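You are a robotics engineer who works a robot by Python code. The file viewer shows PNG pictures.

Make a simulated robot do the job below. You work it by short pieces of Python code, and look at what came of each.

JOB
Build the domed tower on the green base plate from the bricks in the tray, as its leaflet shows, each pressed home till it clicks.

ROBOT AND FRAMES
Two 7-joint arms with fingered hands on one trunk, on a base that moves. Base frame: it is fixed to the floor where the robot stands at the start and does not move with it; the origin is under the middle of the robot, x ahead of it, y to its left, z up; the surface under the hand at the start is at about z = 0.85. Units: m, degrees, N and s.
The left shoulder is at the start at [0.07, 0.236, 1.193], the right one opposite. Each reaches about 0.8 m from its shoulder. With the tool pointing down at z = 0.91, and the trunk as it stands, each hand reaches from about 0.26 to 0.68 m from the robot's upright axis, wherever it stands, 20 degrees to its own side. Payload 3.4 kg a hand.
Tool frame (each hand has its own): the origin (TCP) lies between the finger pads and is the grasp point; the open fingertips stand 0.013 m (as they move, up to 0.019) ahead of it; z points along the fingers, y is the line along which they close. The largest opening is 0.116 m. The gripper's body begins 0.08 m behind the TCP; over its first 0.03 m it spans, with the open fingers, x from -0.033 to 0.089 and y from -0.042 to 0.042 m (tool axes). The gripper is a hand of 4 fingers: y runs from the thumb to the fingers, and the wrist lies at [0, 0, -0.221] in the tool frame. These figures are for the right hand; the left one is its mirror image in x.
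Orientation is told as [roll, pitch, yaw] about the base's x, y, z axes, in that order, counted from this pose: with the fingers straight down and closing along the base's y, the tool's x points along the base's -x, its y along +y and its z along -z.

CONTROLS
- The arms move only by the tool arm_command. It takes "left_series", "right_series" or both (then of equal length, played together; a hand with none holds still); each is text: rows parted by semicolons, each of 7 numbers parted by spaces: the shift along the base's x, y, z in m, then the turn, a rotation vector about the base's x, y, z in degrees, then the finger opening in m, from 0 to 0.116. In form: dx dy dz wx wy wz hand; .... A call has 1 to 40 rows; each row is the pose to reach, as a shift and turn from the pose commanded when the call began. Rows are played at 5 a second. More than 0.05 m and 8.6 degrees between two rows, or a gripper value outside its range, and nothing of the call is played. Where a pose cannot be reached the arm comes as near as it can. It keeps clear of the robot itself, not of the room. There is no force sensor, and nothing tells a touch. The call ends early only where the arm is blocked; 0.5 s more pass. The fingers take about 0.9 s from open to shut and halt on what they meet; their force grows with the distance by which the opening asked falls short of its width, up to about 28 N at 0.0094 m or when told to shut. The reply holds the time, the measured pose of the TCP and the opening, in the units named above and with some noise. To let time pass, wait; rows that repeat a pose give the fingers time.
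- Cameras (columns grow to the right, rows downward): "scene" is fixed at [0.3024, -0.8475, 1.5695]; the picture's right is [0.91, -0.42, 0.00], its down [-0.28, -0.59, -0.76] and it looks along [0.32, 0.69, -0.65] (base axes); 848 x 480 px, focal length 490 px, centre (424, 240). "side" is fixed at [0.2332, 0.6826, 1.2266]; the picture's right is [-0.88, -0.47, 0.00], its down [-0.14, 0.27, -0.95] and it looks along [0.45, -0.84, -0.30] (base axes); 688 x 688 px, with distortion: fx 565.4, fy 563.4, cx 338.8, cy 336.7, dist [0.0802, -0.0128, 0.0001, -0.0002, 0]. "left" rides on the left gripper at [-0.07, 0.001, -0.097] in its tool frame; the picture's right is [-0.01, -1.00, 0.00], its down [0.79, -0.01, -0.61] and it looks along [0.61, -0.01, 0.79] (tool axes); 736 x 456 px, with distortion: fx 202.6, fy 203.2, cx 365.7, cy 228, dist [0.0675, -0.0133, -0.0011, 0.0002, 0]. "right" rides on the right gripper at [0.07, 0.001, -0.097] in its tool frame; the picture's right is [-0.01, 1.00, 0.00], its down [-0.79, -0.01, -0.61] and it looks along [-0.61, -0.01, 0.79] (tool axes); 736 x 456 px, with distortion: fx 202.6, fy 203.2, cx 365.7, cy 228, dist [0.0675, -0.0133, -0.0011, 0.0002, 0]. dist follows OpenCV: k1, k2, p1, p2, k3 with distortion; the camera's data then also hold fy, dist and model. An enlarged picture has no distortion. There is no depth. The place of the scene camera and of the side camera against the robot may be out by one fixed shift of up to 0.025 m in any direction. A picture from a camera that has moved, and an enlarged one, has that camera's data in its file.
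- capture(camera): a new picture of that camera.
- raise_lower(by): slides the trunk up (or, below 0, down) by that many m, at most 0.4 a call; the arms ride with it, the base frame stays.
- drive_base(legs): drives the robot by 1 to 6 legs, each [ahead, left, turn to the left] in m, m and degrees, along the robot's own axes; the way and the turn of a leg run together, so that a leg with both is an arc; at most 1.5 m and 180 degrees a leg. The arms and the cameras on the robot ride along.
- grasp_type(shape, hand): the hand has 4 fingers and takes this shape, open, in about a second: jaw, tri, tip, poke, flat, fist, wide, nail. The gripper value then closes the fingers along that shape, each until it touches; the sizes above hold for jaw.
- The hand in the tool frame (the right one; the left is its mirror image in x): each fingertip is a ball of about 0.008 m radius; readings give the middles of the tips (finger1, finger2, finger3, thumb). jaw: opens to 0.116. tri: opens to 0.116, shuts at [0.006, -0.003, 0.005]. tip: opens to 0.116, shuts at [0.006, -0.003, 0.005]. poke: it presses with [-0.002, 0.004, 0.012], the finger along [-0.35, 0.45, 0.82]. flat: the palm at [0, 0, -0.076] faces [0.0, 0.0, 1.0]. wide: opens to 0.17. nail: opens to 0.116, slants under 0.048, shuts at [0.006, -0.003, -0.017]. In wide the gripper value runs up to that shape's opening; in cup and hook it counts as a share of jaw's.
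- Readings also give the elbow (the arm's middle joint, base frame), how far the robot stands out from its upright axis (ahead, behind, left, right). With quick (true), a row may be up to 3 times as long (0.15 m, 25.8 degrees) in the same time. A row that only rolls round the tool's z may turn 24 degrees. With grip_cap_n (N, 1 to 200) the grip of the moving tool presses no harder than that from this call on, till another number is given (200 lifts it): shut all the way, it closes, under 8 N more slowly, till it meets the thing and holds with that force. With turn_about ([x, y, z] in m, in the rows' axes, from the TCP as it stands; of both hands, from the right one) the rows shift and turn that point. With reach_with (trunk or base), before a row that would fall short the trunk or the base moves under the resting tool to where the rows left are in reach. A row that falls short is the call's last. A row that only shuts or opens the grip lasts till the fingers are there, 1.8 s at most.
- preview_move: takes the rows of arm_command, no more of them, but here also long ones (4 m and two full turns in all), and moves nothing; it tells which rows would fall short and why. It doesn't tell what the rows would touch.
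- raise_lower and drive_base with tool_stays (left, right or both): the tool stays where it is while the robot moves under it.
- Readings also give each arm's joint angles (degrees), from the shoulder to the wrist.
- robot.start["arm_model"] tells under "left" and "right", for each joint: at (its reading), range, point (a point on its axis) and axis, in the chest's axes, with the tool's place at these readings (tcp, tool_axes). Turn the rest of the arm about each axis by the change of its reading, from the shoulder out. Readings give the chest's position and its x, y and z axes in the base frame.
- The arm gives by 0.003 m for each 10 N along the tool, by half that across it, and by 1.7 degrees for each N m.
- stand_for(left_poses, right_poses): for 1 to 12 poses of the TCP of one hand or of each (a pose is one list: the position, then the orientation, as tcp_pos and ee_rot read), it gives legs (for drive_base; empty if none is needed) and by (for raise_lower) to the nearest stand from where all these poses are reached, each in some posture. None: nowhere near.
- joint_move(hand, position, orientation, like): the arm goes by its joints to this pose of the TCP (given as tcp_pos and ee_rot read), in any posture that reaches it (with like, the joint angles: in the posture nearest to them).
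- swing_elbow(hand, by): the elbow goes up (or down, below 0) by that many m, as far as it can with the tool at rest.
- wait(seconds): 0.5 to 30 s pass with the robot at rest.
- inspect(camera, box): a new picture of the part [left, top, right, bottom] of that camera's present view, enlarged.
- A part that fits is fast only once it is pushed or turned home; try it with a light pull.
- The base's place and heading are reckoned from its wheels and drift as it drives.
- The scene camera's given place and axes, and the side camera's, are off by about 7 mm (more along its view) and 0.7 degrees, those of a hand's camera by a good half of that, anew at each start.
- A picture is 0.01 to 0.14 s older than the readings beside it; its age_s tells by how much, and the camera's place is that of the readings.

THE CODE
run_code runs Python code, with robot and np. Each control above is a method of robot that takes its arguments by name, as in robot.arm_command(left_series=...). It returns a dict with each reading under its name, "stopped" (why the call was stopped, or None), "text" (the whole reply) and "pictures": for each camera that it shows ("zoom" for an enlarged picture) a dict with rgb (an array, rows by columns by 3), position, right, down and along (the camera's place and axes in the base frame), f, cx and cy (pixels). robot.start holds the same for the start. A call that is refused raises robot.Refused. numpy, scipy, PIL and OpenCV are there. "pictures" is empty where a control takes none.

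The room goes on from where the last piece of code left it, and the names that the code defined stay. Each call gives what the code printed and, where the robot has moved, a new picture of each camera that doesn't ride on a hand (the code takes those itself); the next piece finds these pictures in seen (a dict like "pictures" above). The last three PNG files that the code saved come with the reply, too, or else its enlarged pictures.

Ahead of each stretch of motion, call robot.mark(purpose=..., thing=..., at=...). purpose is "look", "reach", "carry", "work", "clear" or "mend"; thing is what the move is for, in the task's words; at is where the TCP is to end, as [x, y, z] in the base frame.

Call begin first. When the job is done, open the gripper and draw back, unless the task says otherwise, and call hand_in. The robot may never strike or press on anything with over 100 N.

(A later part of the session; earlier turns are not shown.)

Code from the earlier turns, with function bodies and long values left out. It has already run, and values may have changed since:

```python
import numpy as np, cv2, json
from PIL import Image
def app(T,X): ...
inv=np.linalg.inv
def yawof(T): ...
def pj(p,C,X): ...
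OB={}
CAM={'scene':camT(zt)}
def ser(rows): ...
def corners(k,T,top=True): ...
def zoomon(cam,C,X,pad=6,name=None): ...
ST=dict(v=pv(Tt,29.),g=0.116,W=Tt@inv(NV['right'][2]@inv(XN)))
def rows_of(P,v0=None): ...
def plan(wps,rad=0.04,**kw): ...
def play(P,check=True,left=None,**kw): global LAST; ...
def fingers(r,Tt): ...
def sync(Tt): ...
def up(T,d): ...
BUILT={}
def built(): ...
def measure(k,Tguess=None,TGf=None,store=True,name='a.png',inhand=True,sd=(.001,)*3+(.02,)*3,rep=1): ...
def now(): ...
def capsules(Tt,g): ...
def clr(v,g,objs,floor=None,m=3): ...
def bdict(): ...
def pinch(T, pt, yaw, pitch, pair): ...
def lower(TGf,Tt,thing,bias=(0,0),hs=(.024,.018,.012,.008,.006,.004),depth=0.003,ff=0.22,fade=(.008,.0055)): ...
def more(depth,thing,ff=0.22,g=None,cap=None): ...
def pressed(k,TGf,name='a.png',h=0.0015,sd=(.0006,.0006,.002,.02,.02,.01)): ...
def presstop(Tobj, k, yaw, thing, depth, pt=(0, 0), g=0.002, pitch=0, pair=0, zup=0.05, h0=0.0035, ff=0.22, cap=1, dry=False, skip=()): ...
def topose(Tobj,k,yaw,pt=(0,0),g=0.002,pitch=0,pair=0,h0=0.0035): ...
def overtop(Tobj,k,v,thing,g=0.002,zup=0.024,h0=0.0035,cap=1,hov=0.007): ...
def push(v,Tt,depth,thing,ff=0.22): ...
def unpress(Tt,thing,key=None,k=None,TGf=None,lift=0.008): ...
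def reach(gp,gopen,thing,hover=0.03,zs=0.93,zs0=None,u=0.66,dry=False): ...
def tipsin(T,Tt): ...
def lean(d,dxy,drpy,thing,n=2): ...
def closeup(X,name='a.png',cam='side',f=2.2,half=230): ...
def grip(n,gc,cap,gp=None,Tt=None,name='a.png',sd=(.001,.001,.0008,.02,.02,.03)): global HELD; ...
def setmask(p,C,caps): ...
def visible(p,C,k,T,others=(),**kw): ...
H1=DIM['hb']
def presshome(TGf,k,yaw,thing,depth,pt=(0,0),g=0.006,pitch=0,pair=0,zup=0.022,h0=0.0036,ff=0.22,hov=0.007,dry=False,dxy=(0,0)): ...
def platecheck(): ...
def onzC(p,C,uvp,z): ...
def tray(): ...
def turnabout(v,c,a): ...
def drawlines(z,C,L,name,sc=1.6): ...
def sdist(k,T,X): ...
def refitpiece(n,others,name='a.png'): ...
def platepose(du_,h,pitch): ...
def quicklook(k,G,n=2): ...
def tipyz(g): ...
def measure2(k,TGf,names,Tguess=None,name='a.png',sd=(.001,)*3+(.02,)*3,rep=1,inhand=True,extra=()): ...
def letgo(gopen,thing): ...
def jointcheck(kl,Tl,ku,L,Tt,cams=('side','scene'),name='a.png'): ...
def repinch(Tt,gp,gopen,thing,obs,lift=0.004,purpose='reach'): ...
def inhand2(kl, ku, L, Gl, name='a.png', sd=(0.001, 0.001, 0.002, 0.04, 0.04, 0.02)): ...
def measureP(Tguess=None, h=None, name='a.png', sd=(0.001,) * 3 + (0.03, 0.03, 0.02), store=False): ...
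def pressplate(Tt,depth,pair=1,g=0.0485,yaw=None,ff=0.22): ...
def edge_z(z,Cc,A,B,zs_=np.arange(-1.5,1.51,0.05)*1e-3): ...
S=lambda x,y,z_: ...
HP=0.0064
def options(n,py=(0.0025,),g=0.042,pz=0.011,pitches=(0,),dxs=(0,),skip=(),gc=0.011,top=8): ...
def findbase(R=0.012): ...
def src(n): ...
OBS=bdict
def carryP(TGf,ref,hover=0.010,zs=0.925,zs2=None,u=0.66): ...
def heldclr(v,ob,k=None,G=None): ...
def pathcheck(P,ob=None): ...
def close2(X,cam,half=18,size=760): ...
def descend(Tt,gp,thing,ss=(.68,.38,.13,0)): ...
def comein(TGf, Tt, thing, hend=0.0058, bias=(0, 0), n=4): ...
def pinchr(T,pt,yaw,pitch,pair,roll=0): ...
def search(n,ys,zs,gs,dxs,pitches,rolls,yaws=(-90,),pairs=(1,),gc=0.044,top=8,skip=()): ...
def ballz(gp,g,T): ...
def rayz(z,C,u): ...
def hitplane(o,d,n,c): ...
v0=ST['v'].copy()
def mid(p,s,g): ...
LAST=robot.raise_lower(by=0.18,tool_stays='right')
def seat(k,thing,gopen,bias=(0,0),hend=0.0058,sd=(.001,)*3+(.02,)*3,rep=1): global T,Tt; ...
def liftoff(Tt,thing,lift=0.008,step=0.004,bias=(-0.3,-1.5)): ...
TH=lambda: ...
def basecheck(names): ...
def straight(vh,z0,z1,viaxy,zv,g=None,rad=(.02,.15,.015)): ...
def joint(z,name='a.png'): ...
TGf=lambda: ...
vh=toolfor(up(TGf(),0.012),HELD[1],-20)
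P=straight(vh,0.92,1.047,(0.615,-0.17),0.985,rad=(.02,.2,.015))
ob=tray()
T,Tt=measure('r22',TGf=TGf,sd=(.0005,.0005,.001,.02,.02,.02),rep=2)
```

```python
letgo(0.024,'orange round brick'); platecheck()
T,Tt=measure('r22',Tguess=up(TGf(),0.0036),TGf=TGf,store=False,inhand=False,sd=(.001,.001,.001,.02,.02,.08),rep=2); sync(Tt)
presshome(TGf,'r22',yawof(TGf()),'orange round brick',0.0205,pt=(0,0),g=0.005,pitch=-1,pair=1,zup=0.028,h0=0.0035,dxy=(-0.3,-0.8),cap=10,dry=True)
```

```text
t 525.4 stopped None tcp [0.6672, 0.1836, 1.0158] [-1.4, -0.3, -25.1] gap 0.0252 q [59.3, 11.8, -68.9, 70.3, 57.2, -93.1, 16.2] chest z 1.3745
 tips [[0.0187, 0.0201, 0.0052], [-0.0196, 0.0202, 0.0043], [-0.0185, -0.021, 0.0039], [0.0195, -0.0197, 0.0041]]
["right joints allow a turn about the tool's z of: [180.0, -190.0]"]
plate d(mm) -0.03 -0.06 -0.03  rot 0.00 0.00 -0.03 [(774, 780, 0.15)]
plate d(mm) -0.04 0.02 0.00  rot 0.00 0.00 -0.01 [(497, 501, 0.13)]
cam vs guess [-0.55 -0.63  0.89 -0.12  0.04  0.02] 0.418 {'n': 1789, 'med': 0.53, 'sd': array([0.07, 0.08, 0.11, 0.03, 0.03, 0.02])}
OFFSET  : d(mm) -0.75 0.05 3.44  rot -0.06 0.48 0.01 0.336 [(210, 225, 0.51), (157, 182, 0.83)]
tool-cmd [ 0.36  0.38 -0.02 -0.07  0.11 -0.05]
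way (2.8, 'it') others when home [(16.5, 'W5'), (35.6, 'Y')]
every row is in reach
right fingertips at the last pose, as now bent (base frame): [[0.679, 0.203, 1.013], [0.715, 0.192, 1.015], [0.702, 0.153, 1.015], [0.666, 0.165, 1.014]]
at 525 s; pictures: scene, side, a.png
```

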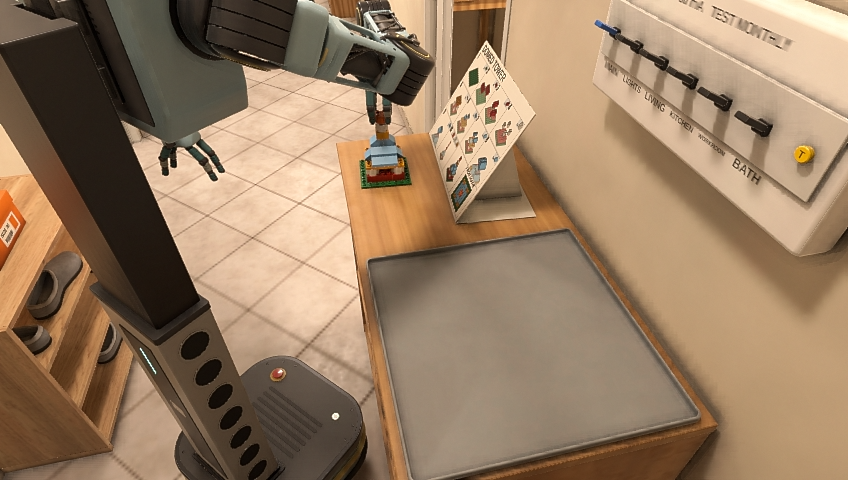

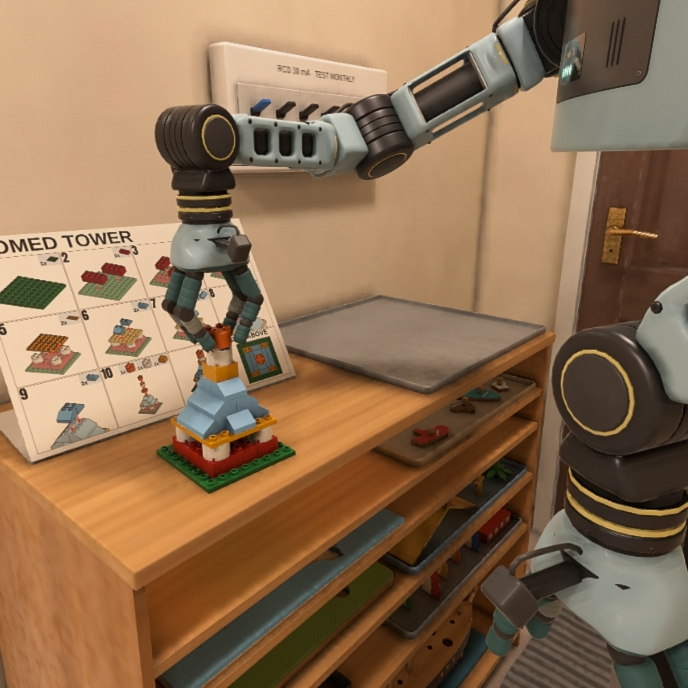

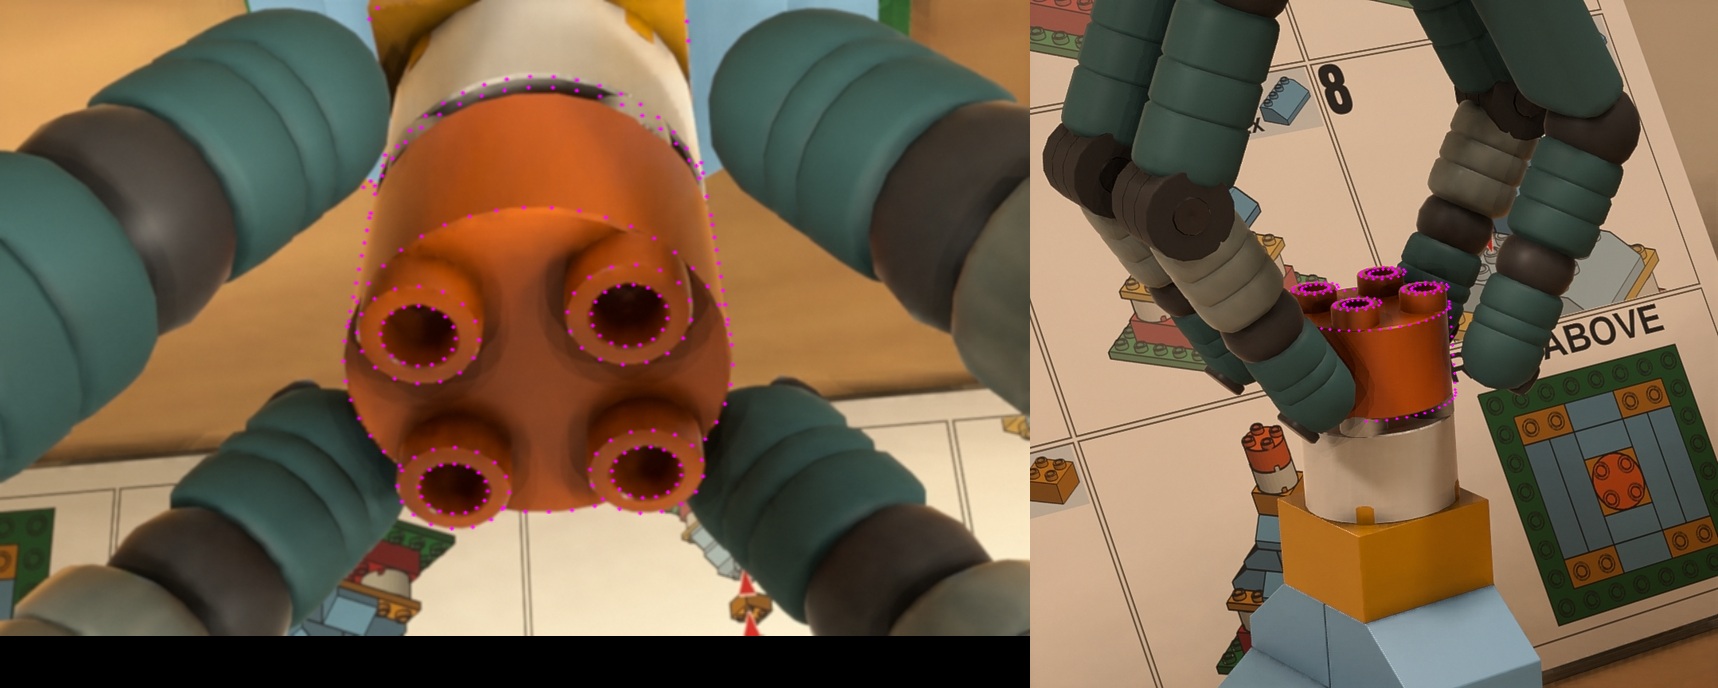

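```python
presshome(TGf,'r22',yawof(TGf()),'orange round brick',0.0205,pt=(0,0),g=0.005,pitch=-1,pair=1,zup=0.028,h0=0.0035,dxy=(-0.3,-0.8),cap=10)
platecheck(); T,Tt=pressed('r22',TGf,h=0.0003,name='b.png',sd=(.0003,.0003,.0015,.01,.01,.02)); joint(7*H1+HP)
```

```text
way (2.8, 'it') others when home [(16.5, 'W5'), (35.6, 'Y')]
t 529.2 stopped None tcp [0.6874, 0.176, 1.0312] [-0.3, -0.5, -17.6] gap 0.0089 q [62.2, 13.4, -69.4, 68.7, 59.7, -92.2, 6.4] chest z 1.3741
 tips [[0.0196, 0.0044, 0.0027], [-0.0192, 0.0062, 0.0038], [-0.019, -0.0056, 0.0029], [0.019, -0.0092, 0.0008]]
["right joints allow a turn about the tool's z of: [190.0, -180.0]"]
plate d(mm) -0.01 0.09 -0.03  rot -0.00 0.00 0.02 [(774, 781, 0.14)]
plate d(mm) -0.04 0.02 0.00  rot 0.00 0.00 -0.01 [(498, 501, 0.14)]
cam vs guess [ 0.67 -0.34  0.48 -0.04  0.14  0.05] 0.438 {'n': 1951, 'med': 0.54, 'sd': array([0.07, 0.06, 0.08, 0.02, 0.02, 0.02])}
OFFSET  : d(mm) 0.34 0.21 -0.15  rot 0.37 -0.42 0.40 0.4 [(107, 112, 0.41), (138, 146, 0.69)]
tool-cmd [-3.28 -3.01 12.62 -0.15  0.45  0.21]
in hand [0.0198 0.0022 0.0328 | -179.48 -0.12 179.80]
[[0.2, 2.5, 30.1], [39.0, 4.1, 29.0], [38.7, -7.7, 30.1], [0.7, -11.1, 32.1]]
at 529 s; pictures: scene, side, b.png, a.png
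```

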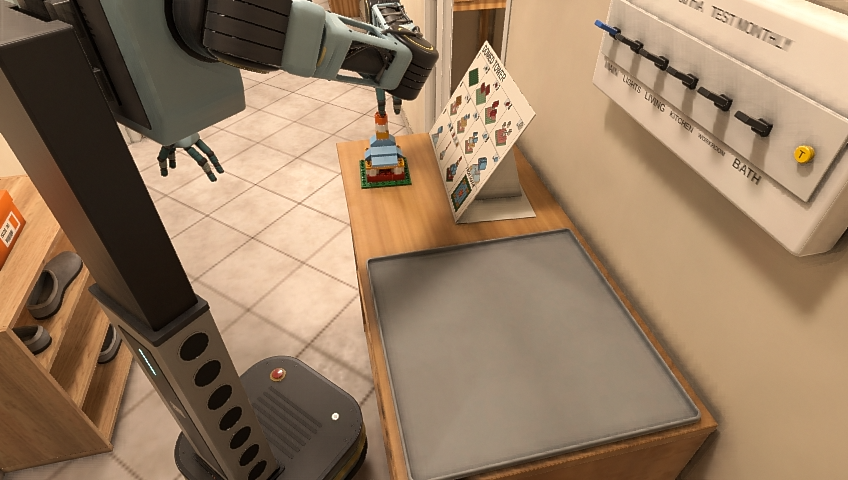

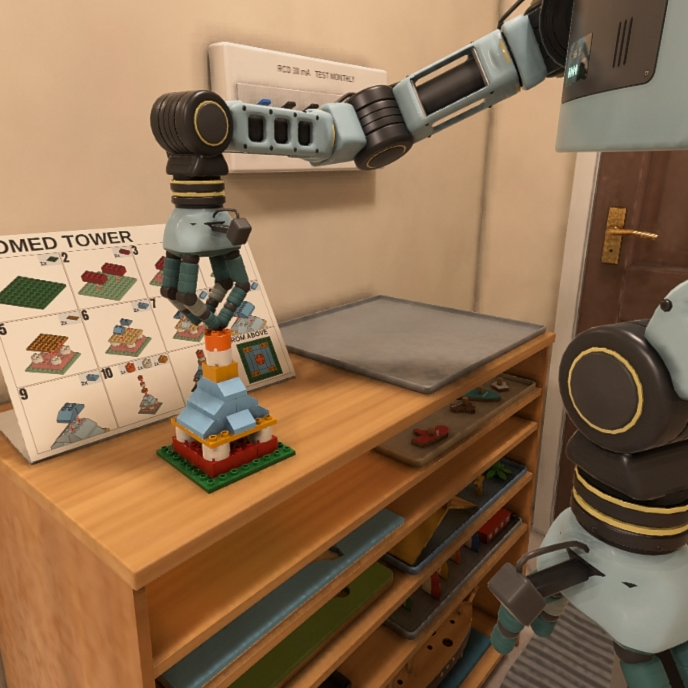

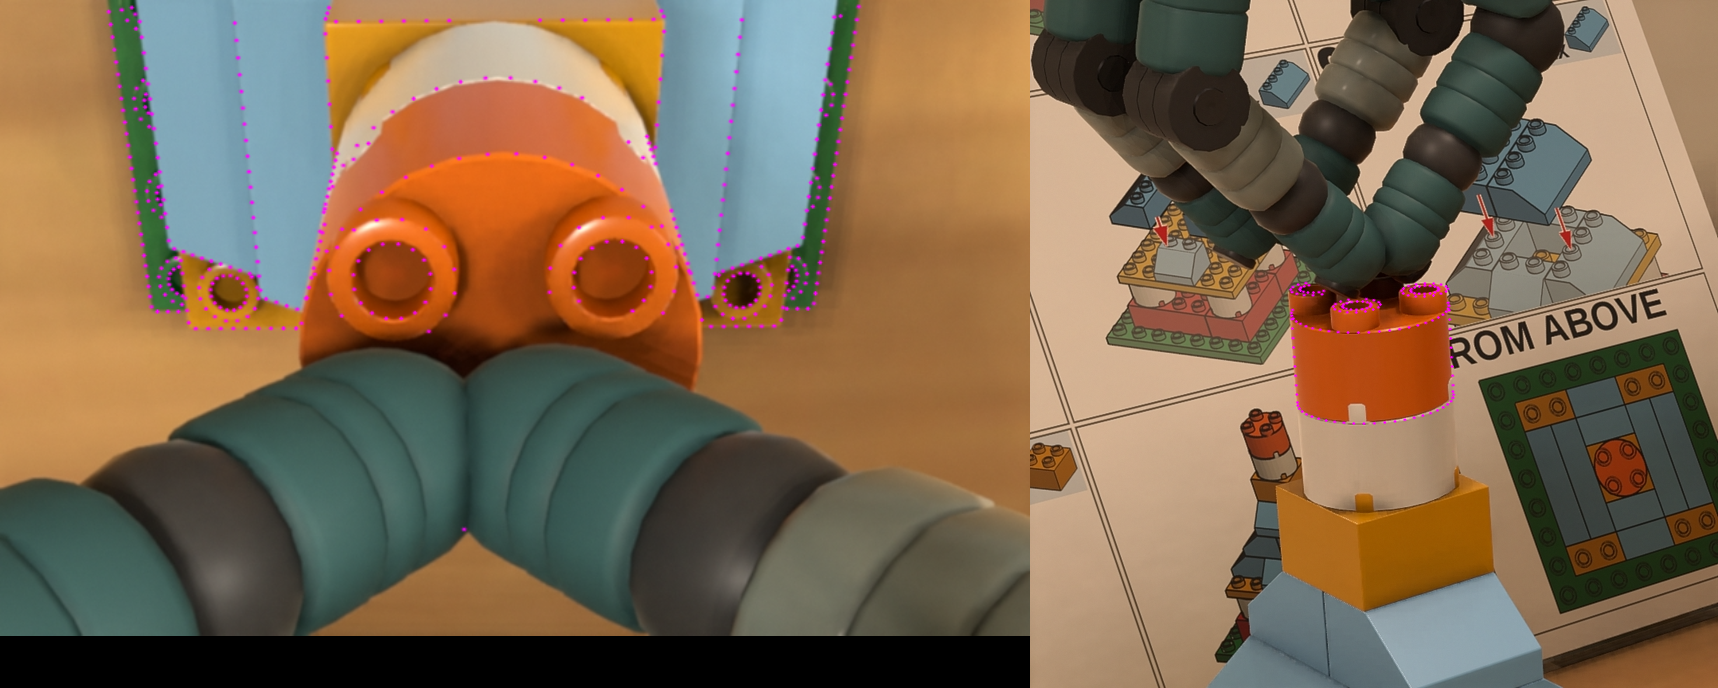

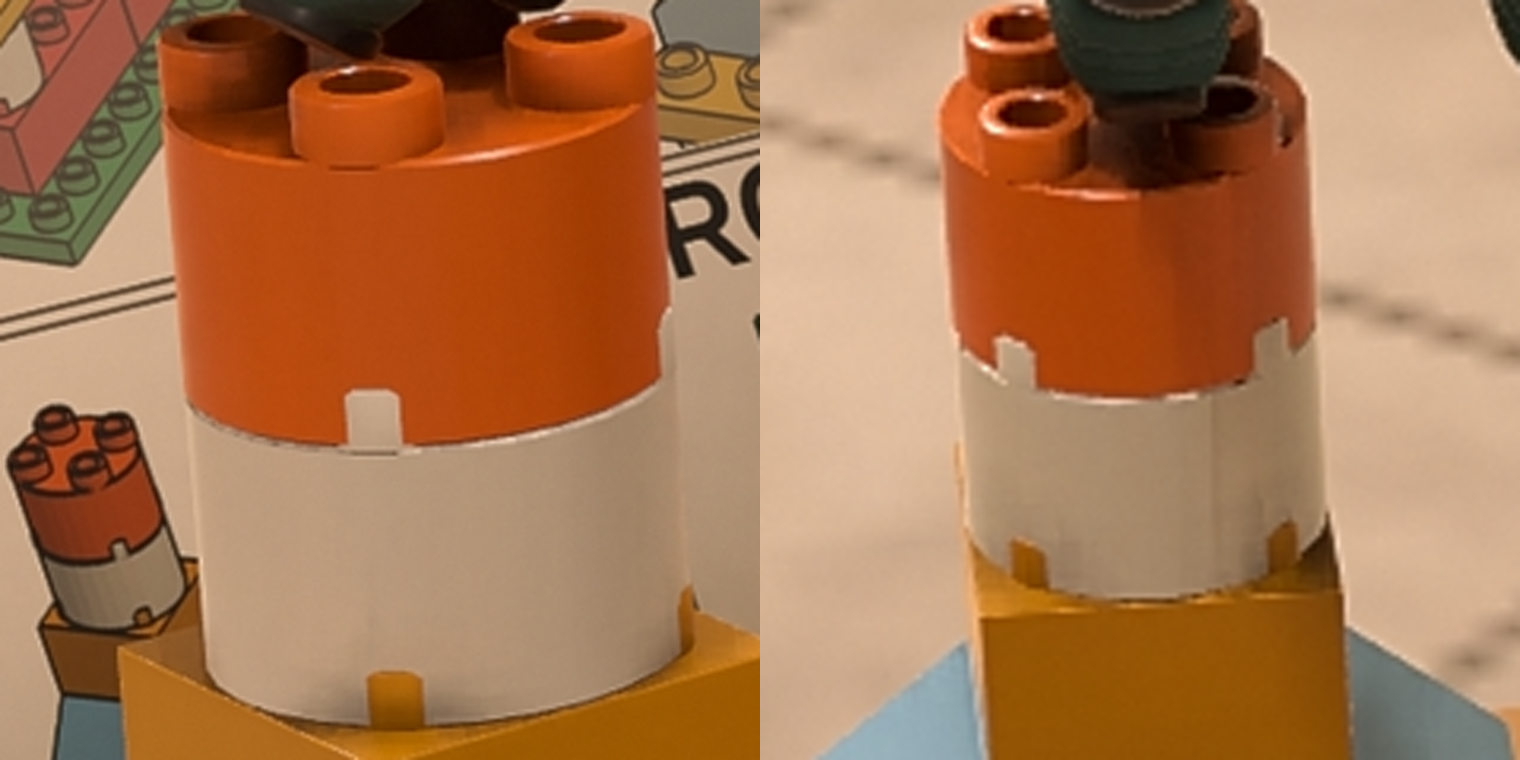

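```python
BUILT['O']=('r22',inv(OB['base'][1])@TGf())
liftoff(Tt,'orange round brick',lift=0.010,bias=(1.5,-0.5))
basecheck(['O','W5','Y'])
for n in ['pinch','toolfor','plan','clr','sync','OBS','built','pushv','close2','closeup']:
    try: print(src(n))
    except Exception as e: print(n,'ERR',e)
print(ST['v'],ST['g'])
```

```text
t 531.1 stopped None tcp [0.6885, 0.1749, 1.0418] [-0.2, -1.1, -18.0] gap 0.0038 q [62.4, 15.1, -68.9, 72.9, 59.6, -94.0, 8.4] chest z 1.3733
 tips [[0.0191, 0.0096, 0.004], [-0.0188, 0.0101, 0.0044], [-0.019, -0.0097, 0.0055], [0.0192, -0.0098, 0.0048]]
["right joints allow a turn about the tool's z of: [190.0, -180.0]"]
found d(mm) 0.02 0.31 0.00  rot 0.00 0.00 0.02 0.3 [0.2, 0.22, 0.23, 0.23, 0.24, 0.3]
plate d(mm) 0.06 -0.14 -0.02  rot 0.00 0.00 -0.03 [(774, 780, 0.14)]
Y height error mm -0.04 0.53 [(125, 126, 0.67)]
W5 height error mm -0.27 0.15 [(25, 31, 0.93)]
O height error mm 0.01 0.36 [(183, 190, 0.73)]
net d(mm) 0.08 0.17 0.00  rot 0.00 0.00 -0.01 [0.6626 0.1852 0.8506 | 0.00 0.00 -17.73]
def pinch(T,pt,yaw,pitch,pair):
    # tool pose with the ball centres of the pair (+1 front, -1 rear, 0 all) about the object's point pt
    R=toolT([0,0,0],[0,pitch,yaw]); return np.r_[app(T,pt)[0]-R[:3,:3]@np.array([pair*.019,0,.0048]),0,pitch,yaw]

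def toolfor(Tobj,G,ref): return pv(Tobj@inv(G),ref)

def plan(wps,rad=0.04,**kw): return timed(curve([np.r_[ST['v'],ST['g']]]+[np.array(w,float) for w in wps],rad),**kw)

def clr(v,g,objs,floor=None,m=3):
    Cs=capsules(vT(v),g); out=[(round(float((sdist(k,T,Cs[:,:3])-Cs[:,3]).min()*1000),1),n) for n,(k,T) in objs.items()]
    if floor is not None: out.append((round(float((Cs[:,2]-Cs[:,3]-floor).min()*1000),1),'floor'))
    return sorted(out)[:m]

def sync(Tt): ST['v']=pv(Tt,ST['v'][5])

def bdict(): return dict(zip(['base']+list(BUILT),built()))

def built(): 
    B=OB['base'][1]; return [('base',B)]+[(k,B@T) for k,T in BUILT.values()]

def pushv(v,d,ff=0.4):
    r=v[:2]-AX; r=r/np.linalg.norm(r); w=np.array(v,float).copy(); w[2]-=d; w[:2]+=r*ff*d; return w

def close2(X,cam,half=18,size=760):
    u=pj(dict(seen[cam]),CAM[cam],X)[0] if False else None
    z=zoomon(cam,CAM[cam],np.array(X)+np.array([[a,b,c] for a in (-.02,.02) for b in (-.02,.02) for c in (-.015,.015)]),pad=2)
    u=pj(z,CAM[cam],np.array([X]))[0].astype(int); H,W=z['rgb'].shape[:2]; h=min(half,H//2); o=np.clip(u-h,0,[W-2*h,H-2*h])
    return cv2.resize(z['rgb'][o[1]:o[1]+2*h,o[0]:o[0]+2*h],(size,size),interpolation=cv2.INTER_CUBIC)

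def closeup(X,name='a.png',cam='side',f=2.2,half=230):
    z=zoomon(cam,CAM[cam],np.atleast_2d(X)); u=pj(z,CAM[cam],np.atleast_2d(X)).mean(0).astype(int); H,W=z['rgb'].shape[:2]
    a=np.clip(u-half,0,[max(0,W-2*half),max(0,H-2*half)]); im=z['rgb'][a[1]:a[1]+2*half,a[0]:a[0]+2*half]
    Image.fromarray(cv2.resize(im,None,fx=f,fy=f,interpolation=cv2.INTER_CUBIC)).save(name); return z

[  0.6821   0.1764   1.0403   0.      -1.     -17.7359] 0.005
at 531 s; pictures: scene, side, 2593_zoom.png, 2594_zoom.png, 2595_zoom.png
```

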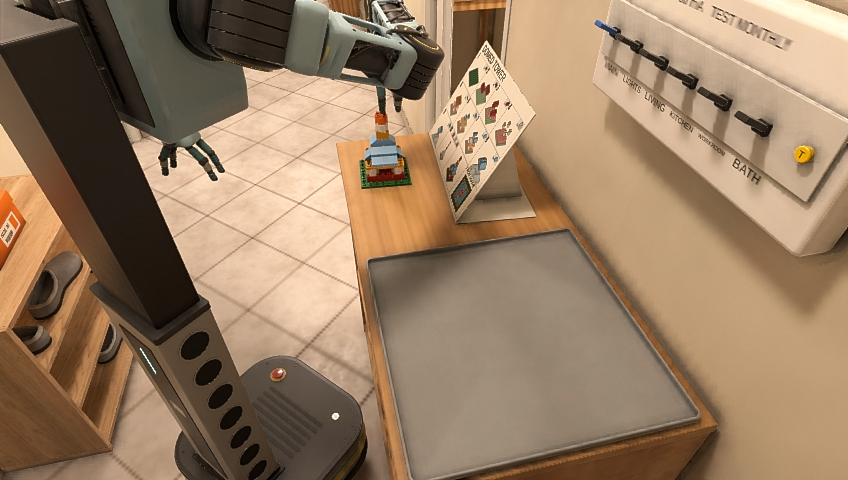

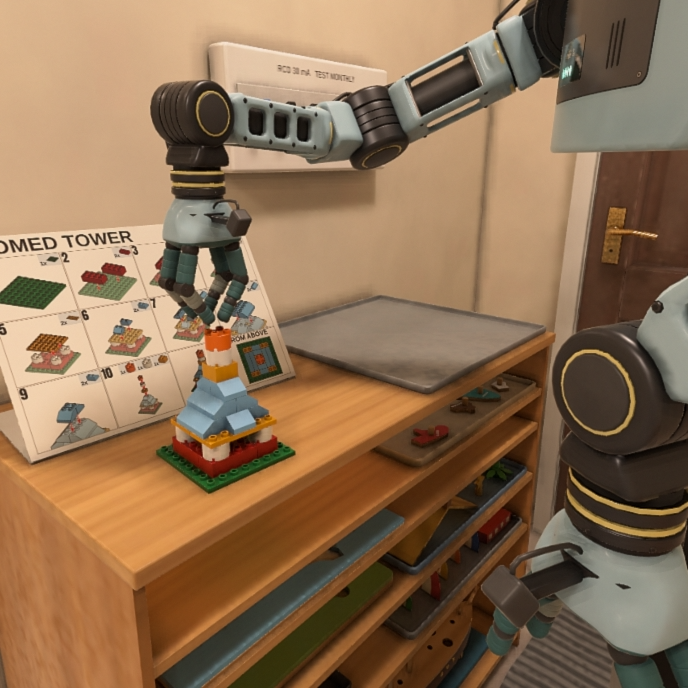

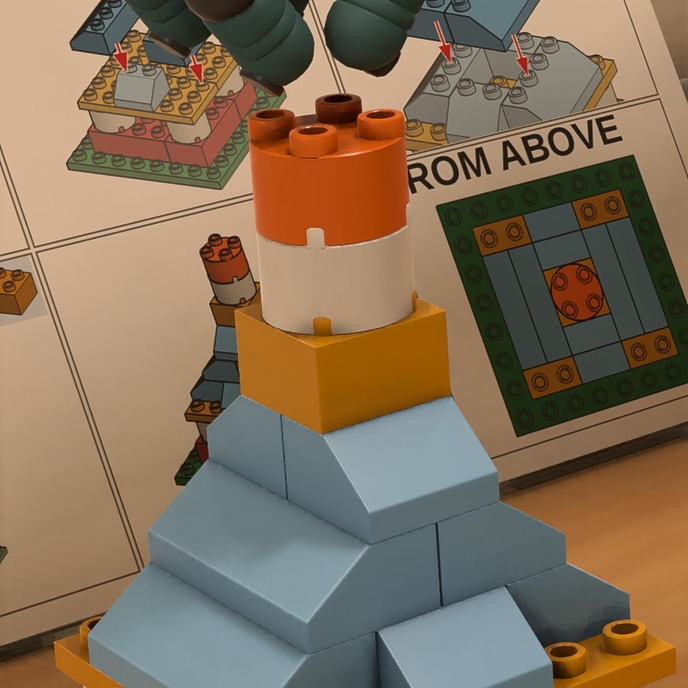

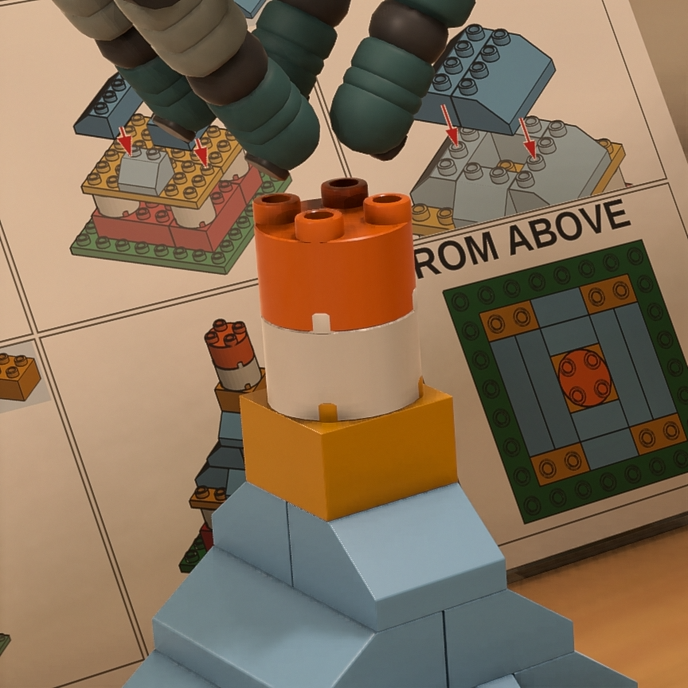

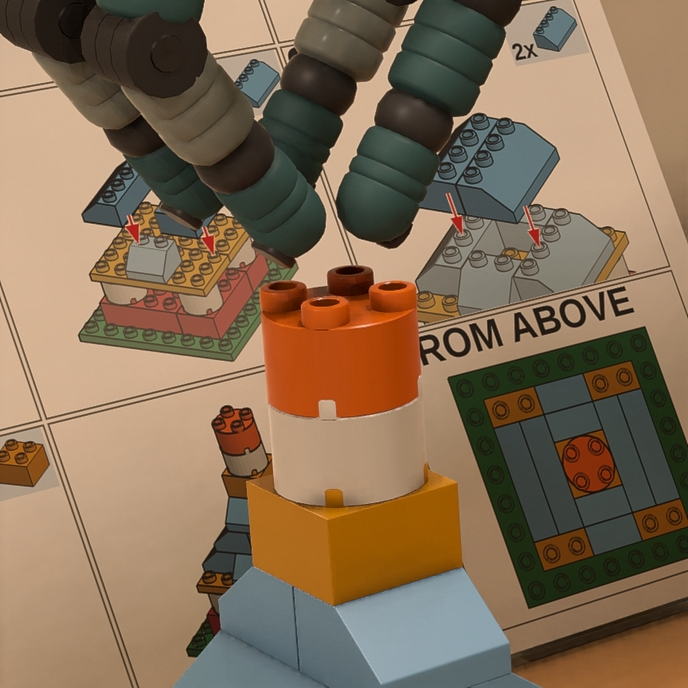

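```python
T,Tt=measure('r22',Tguess=TGf(),TGf=TGf,store=False,inhand=False,sd=(.0002,.0002,.0002,.005,.005,.005),name=None); sync(Tt)
vg=pinch(TGf(),(0,0,0.0115),yawof(TGf()),0,0); print(vg, ST['v'])
gO=0.028; v0=ST['v'].copy()
P=plan([np.r_[vg[:2],v0[2]+0.001,vg[3:],gO],np.r_[vg,gO]],rad=0.008,v=0.011,ramp=(1,2))
P[:,6]=gO
ob=OBS()
for p in P: print(p.round(4),clr(p[:6],p[6],ob,m=1),clr(p[:6],0.005,ob,m=1))
print(robot.preview_move(right_series=ser(rows_of(P)))['text'])
```

```text
plate d(mm) -0.03 -0.02 0.00  rot 0.00 0.00 -0.00 [(497, 501, 0.14)]
cam vs guess [ 0.17 -1.05  0.98 -0.07  0.17  0.06] 0.437 {'n': 1985, 'med': 0.51, 'sd': array([0.07, 0.06, 0.09, 0.02, 0.02, 0.02])}
Traceback (most recent call last):
  File "code246", line 1, in <module>
    T,Tt=measure('r22',Tguess=TGf(),TGf=TGf,store=False,inhand=False,sd=(.0002,.0002,.0002,.005,.005,.005),name=None); sync(Tt)
         ~~~~~~~^^^^^^^^^^^^^^^^^^^^^^^^^^^^^^^^^^^^^^^^^^^^^^^^^^^^^^^^^^^^^^^^^^^^^^^^^^^^^^^^^^^^^^^^^^^^^^^^^^^^^
  File "code36", line 76, in measure
    T1,s=gpose(V,k,T,ob,sd=sd,rep=rep)
         ~~~~~^^^^^^^^^^^^^^^^^^^^^^^^
  File "code36", line 53, in gpose
    v,s=gsearch(items,sd); T=mvw(T,v,piv)
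        ~~~~~~~^^^^^^^^^^
  File "code36", line 18, in gsearch
    J=np.concatenate(J); Gs=np.concatenate(Gs); Wt=np.concatenate(Wt)
ValueError: need at least one array to concatenate
at 531 s; pictures: 2603_zoom.png, 2604_zoom.png, 2605_zoom.png
```

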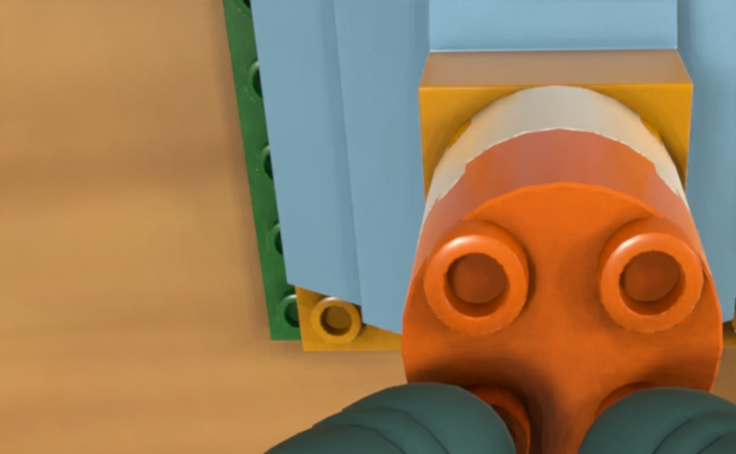

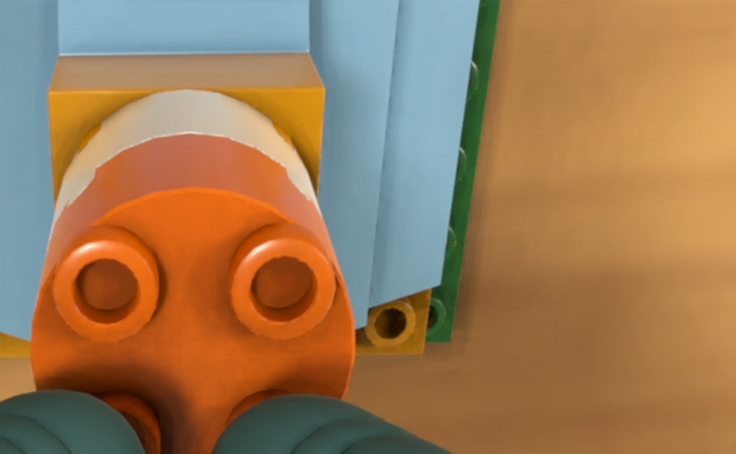

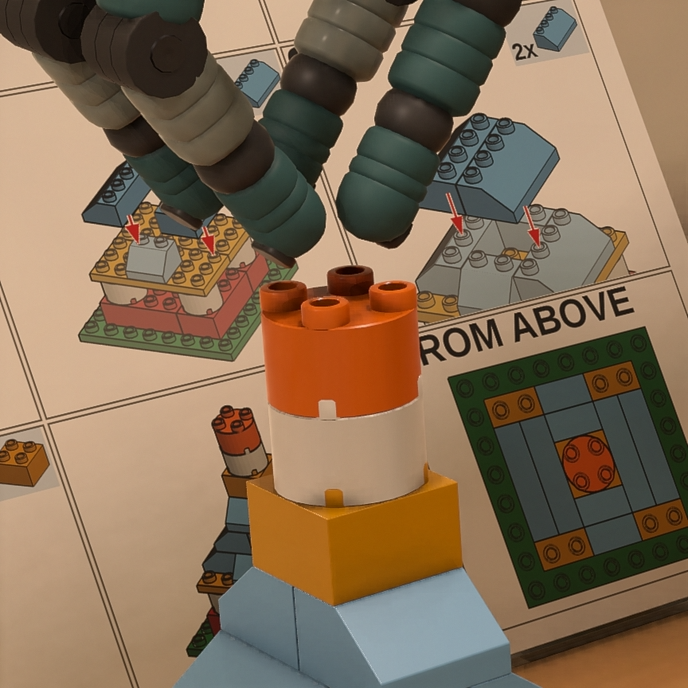

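```python
Obuilt=BUILT.pop('O')
T,Tt=measure('r22',Tguess=TGf(),TGf=TGf,store=False,inhand=False,sd=(.0002,.0002,.0002,.005,.005,.005),name=None); sync(Tt)
BUILT['O']=Obuilt
vg=pinch(TGf(),(0,0,0.0115),yawof(TGf()),0,0); print(vg, ST['v'])
gO=0.028; v0=ST['v'].copy()
P=plan([np.r_[vg[:2],v0[2]+0.001,vg[3:],gO],np.r_[vg,gO]],rad=0.008,v=0.011,ramp=(1,2))
P[:,6]=gO
ob=OBS()
for p in P: print(p.round(4),clr(p[:6],p[6],ob,m=1),clr(p[:6],0.005,ob,m=1))
print(robot.preview_move(right_series=ser(rows_of(P)))['text'])
```

```text
plate d(mm) -0.03 -0.02 0.00  rot 0.00 0.00 -0.01 [(497, 501, 0.13)]
cam vs guess [ 0.17 -1.04  0.97 -0.06  0.18  0.06] 0.444 {'n': 1984, 'med': 0.51, 'sd': array([0.07, 0.06, 0.09, 0.02, 0.02, 0.02])}
OFFSET  : d(mm) 0.17 0.11 -0.03  rot 0.21 -0.15 0.41 0.391 [(128, 129, 0.57), (184, 190, 0.57)]
tool-cmd [ 0.14 -0.36 -0.08 -0.09 -0.15 -0.02]
[  0.6626   0.1852   1.0137   0.       0.     -17.7264] [  0.6822   0.176    1.0402  -0.0901  -1.146  -17.7578]
[  0.6764   0.1788   1.0405  -0.0632  -0.8045 -17.7485   0.028 ] [(8.6, 'O')] [(5.1, 'O')]
[  0.6676   0.1829   1.0407  -0.023   -0.2924 -17.7344   0.028 ] [(9.8, 'O')] [(5.5, 'O')]
[  0.6626   0.1852   1.0339  -0.0001  -0.0016 -17.7265   0.028 ] [(7.5, 'O')] [(2.3, 'O')]
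[  0.6626   0.1852   1.0241   0.       0.     -17.7264   0.028 ] [(5.2, 'O')] [(-1.7, 'O')]
[  0.6626   0.1852   1.0172   0.       0.     -17.7264   0.028 ] [(5.1, 'O')] [(-2.3, 'O')]
[  0.6626   0.1852   1.0137   0.       0.     -17.7264   0.028 ] [(5.1, 'O')] [(-2.3, 'O')]
every row is in reach
right fingertips at the last pose, as now bent (base frame): [[0.654, 0.199, 1.01], [0.69, 0.187, 1.009], [0.684, 0.168, 1.009], [0.648, 0.18, 1.009]]
at 531 s; pictures: scene, side, 2612_zoom.png, 2613_zoom.png, 2614_zoom.png
```

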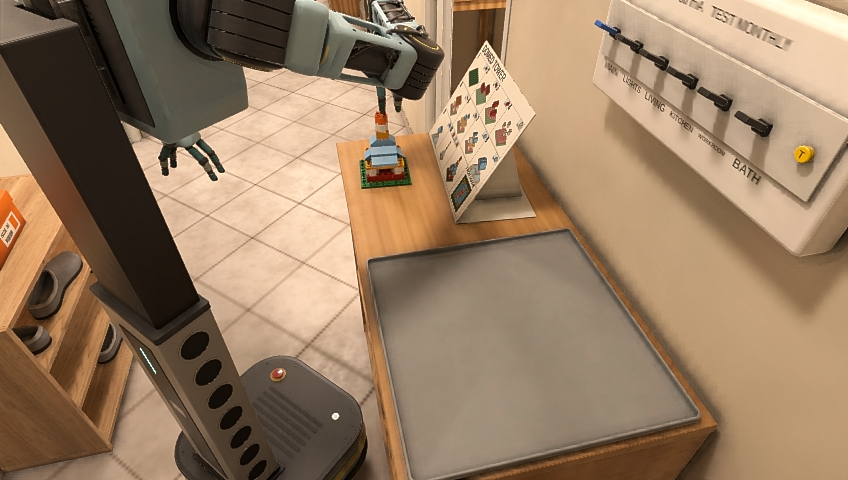

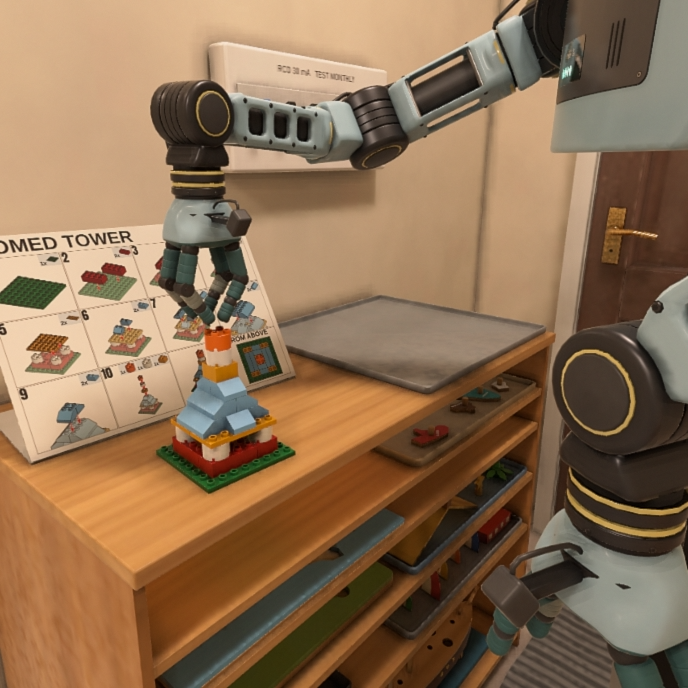

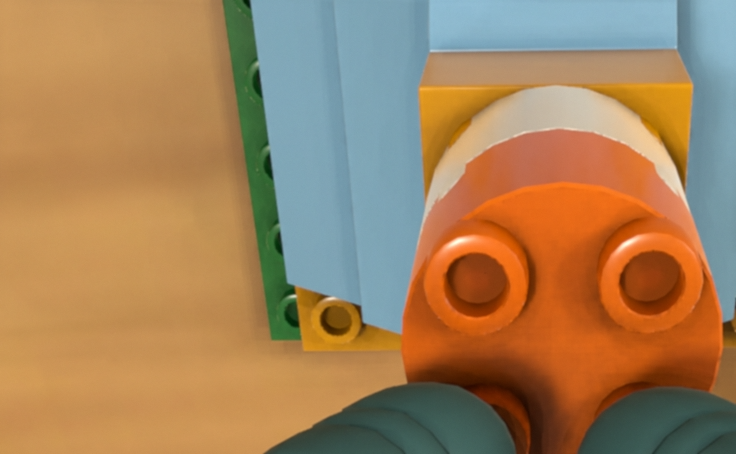

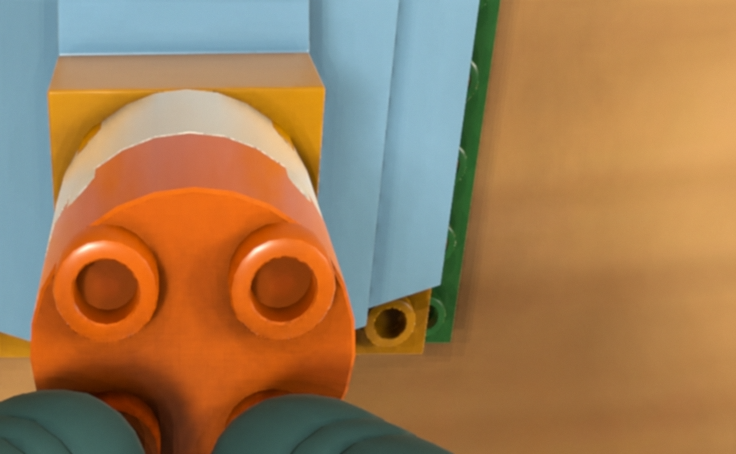

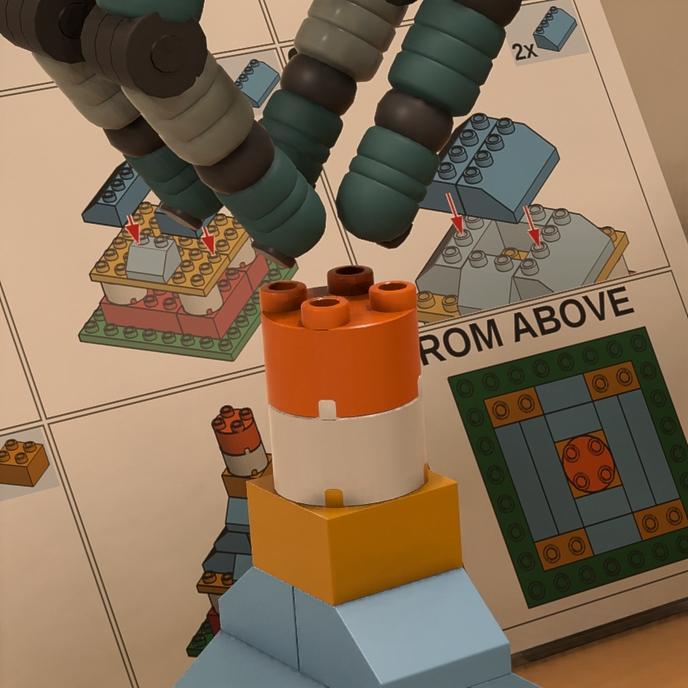

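```python
robot.mark(purpose='reach',thing='orange round brick (for a light pull)',at=list(vg[:3]))
play(P,check=False)
play([np.r_[vg,0.004]],check=False,grip_cap_n=6)
platecheck()
Obuilt=BUILT.pop('O')
T,Tt=measure('r22',Tguess=TGf(),TGf=TGf,store=False,inhand=True,sd=(.0002,.0002,.0002,.005,.005,.005))
BUILT['O']=Obuilt
print((app(inv(T),app(Tt,LAST['right_fingertips']))*1000).round(1).tolist())
Xall=np.concatenate([corners(*o) for o in built()])
ZB={c:zoomon(c,CAM[c],Xall,pad=2) for c in ('side','scene')}
ZB['low']=zoomon('side',CAM['side'],corners(*built()[0]),pad=2)
```

```text
t 532.7 stopped None tcp [0.6683, 0.1841, 1.0151] [0.2, 0.1, -17.9] gap 0.0293 q [59.5, 13.5, -69.8, 72.3, 58.2, -91.2, 9.8] chest z 1.3734
 tips [[0.0183, 0.0221, 0.0052], [-0.0193, 0.0225, 0.0058], [-0.0188, -0.022, 0.005], [0.019, -0.0217, 0.0031]]
["right joints allow a turn about the tool's z of: [190.0, -180.0]"]
t 534.2 stopped None tcp [0.6683, 0.1838, 1.0137] [0.2, 0.1, -17.9] gap 0.0127 q [59.5, 13.4, -69.8, 72.2, 58.1, -91.1, 9.7] chest z 1.3733
 tips [[0.0193, 0.012, 0.004], [-0.0188, 0.0089, 0.0027], [-0.0193, -0.0102, 0.0046], [0.0192, -0.0125, 0.004]]
["right joints allow a turn about the tool's z of: [190.0, -180.0]"]
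plate d(mm) -0.21 0.27 0.02  rot -0.00 -0.00 0.19 [(777, 781, 0.14)]
plate d(mm) 0.02 0.02 0.00  rot 0.00 0.00 -0.01 [(498, 501, 0.13)]
cam vs guess [-0.28  0.21 -0.65 -0.07  0.08  0.03] 0.443 {'n': 1534, 'med': 0.5, 'sd': array([0.08, 0.08, 0.12, 0.03, 0.03, 0.02])}
OFFSET  : d(mm) -0.10 0.12 -0.03  rot 0.44 0.03 0.41 0.352 [(174, 183, 0.45), (87, 91, 0.76)]
tool-cmd [ 0.25 -0.02  0.02  0.32  0.06 -0.02]
in hand [0.0005 0.0002 0.0164 | -179.88 0.03 179.39]
[[-18.6, 12.0, 12.3], [19.4, 8.5, 13.6], [19.7, -10.6, 11.8], [-18.8, -12.5, 12.4]]
at 534 s; pictures: scene, side, a.png
```

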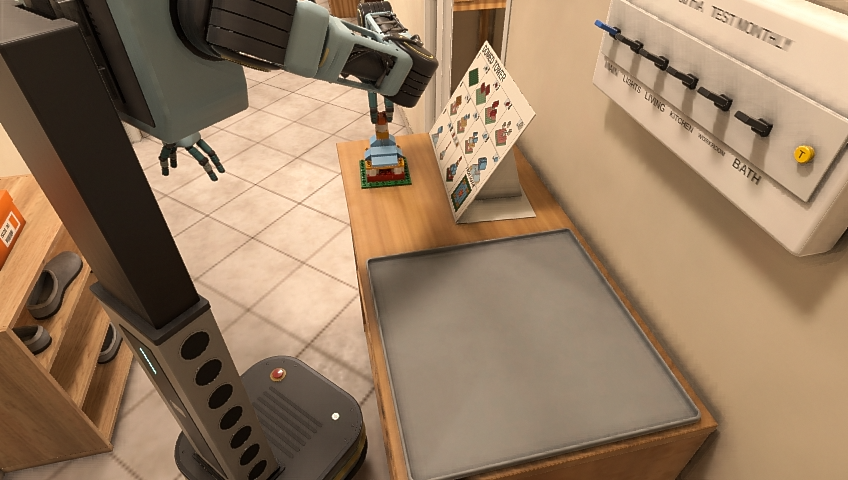

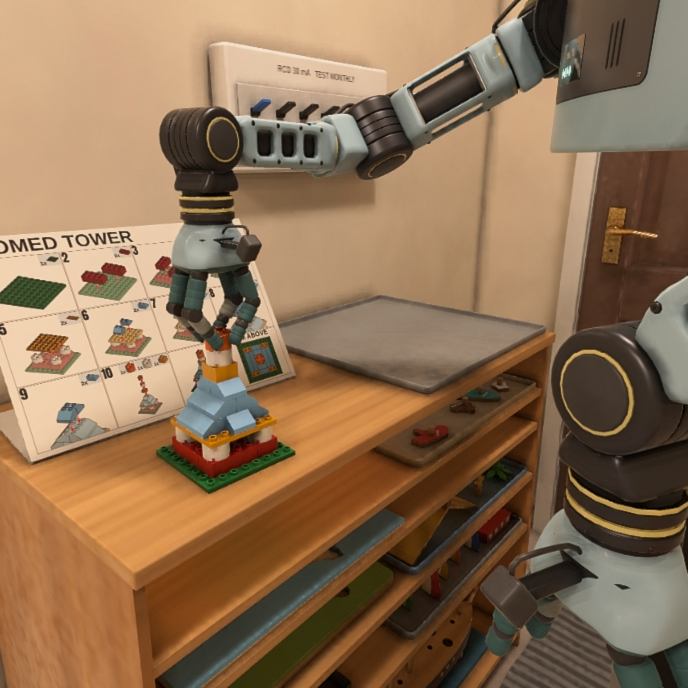

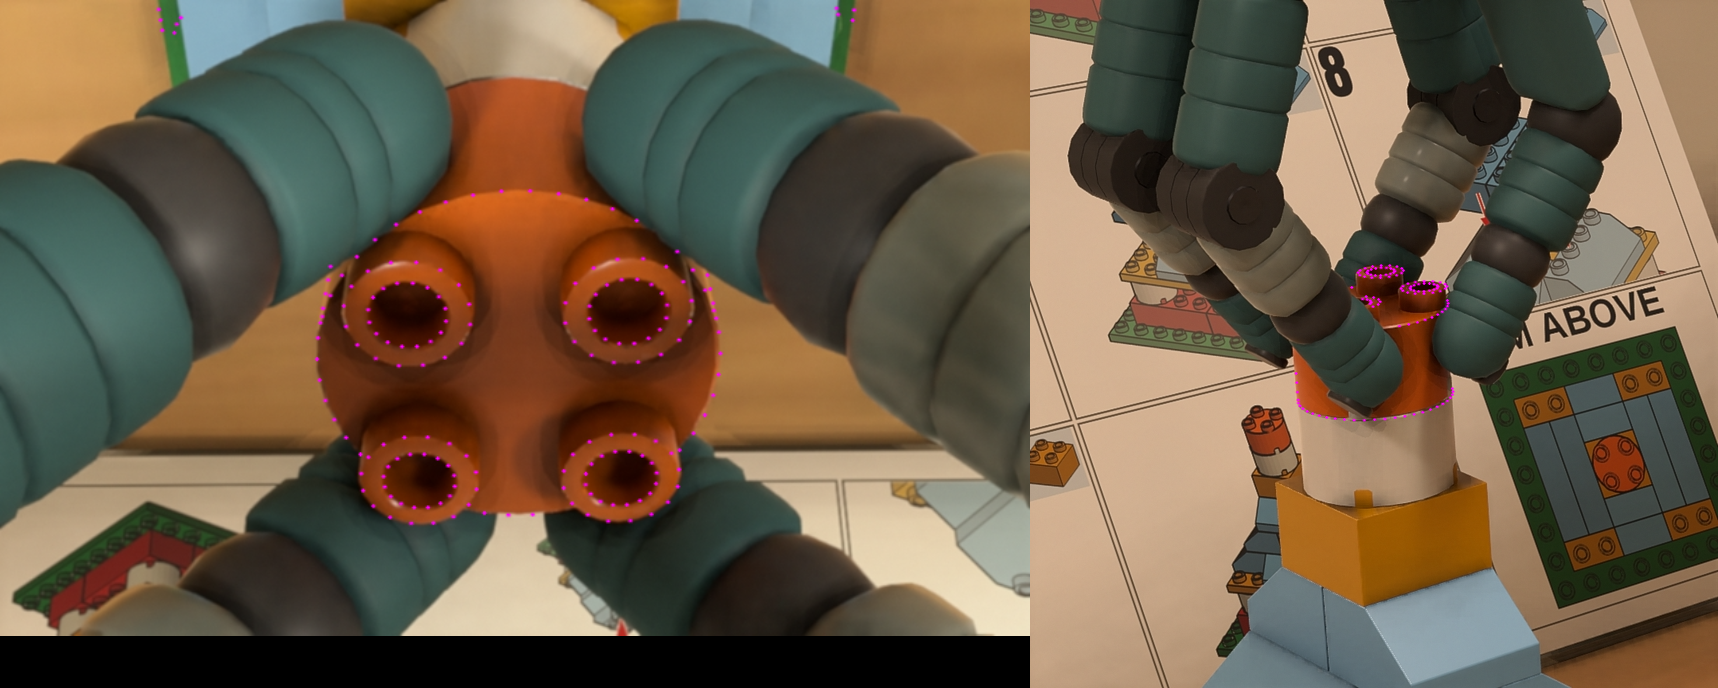

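```python
vp=ST['v'].copy(); g=ST['g']
robot.mark(purpose='work',thing='orange round brick (light pull)',at=list(vp[:3]+[0,0,.0045]))
play([np.r_[vp+[0,0,h,0,0,0],g] for h in (.0015,.003,.0045)],check=False)
ZA={c:zoomon(c,CAM[c],Xall,pad=2) for c in ('side','scene')}
ZA['low']=zoomon('side',CAM['side'],corners(*built()[0]),pad=2)
ob=built()
zs=ZA['side']; setmask(zs,CAM['side'],fingers(LAST,now()))
zl=ZA['low']; setmask(zl,CAM['side'],fingers(LAST,now()))
# image shift of patches between before and after
def shift(a,b,u,h=22,R=30):
    u=np.round(u).astype(int); t=a[u[1]-h:u[1]+h,u[0]-h:u[0]+h]; s=b[max(0,u[1]-h-R):u[1]+h+R,max(0,u[0]-h-R):u[0]+h+R]
    if t.shape[0]<2*h or t.shape[1]<2*h: return None
    r=cv2.matchTemplate(s,t,cv2.TM_CCOEFF_NORMED); _,m,_,p=cv2.minMaxLoc(r)
    return (p[0]+max(0,u[0]-h-R)-(u[0]-h),p[1]+max(0,u[1]-h-R)-(u[1]-h),round(m,2))
for nm,X in dict(plate_near=(-.056,.056,.004),plate_l=(.056,.056,.004),plate_r=(-.056,-.056,.004),red=(-.048,.048,.019),yplate=(-.048,.048,.044),slope=(-.016,.032,.075),yellow=(-.016,.016,.118),white=(-.011,.011,.124)).items():
    X=app(OB['base'][1],X); u=pj(zs,CAM['side'],X)[0]; s1=np.linalg.norm(pj(zs,CAM['side'],X+[0,0,.001])[0]-u)
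    print(nm,shift(ZB['side']['rgb'],zs['rgb'],u),'px/mm',round(s1,2))
Image.fromarray(np.concatenate([ZB['side']['rgb'],ZA['side']['rgb']],1)).save('a.png')
Image.fromarray(np.concatenate([ZB['low']['rgb'],ZA['low']['rgb']],1)).save('b.png')
Image.fromarray(np.concatenate([ZB['scene']['rgb'],ZA['scene']['rgb']],1)).save('c.png')
```

```text
t 535.4 stopped None tcp [0.6677, 0.1843, 1.019] [0.2, 0.1, -17.9] gap 0.0109 q [59.7, 13.4, -69.6, 72.5, 58.3, -91.6, 9.9] chest z 1.3733
 tips [[0.0193, 0.012, 0.004], [-0.019, 0.0091, 0.0035], [-0.0193, -0.0102, 0.0046], [0.0192, -0.0125, 0.004]]
["right joints allow a turn about the tool's z of: [190.0, -180.0]"]
plate_near (np.int64(3), np.int64(-8), 0.89) px/mm 2.96
plate_l (np.int64(-2), np.int64(-5), 0.97) px/mm 2.71
plate_r (np.int64(0), np.int64(-10), 0.9) px/mm 2.71
red (np.int64(3), np.int64(-8), 0.97) px/mm 2.96
yplate (np.int64(2), np.int64(-9), 0.99) px/mm 3.03
slope (np.int64(1), np.int64(-8), 0.99) px/mm 2.99
yellow (np.int64(-1), np.int64(-9), 0.99) px/mm 3.06
white (np.int64(-1), np.int64(-9), 0.99) px/mm 3.05
at 536 s; pictures: scene, side, a.png, b.png, c.png
```

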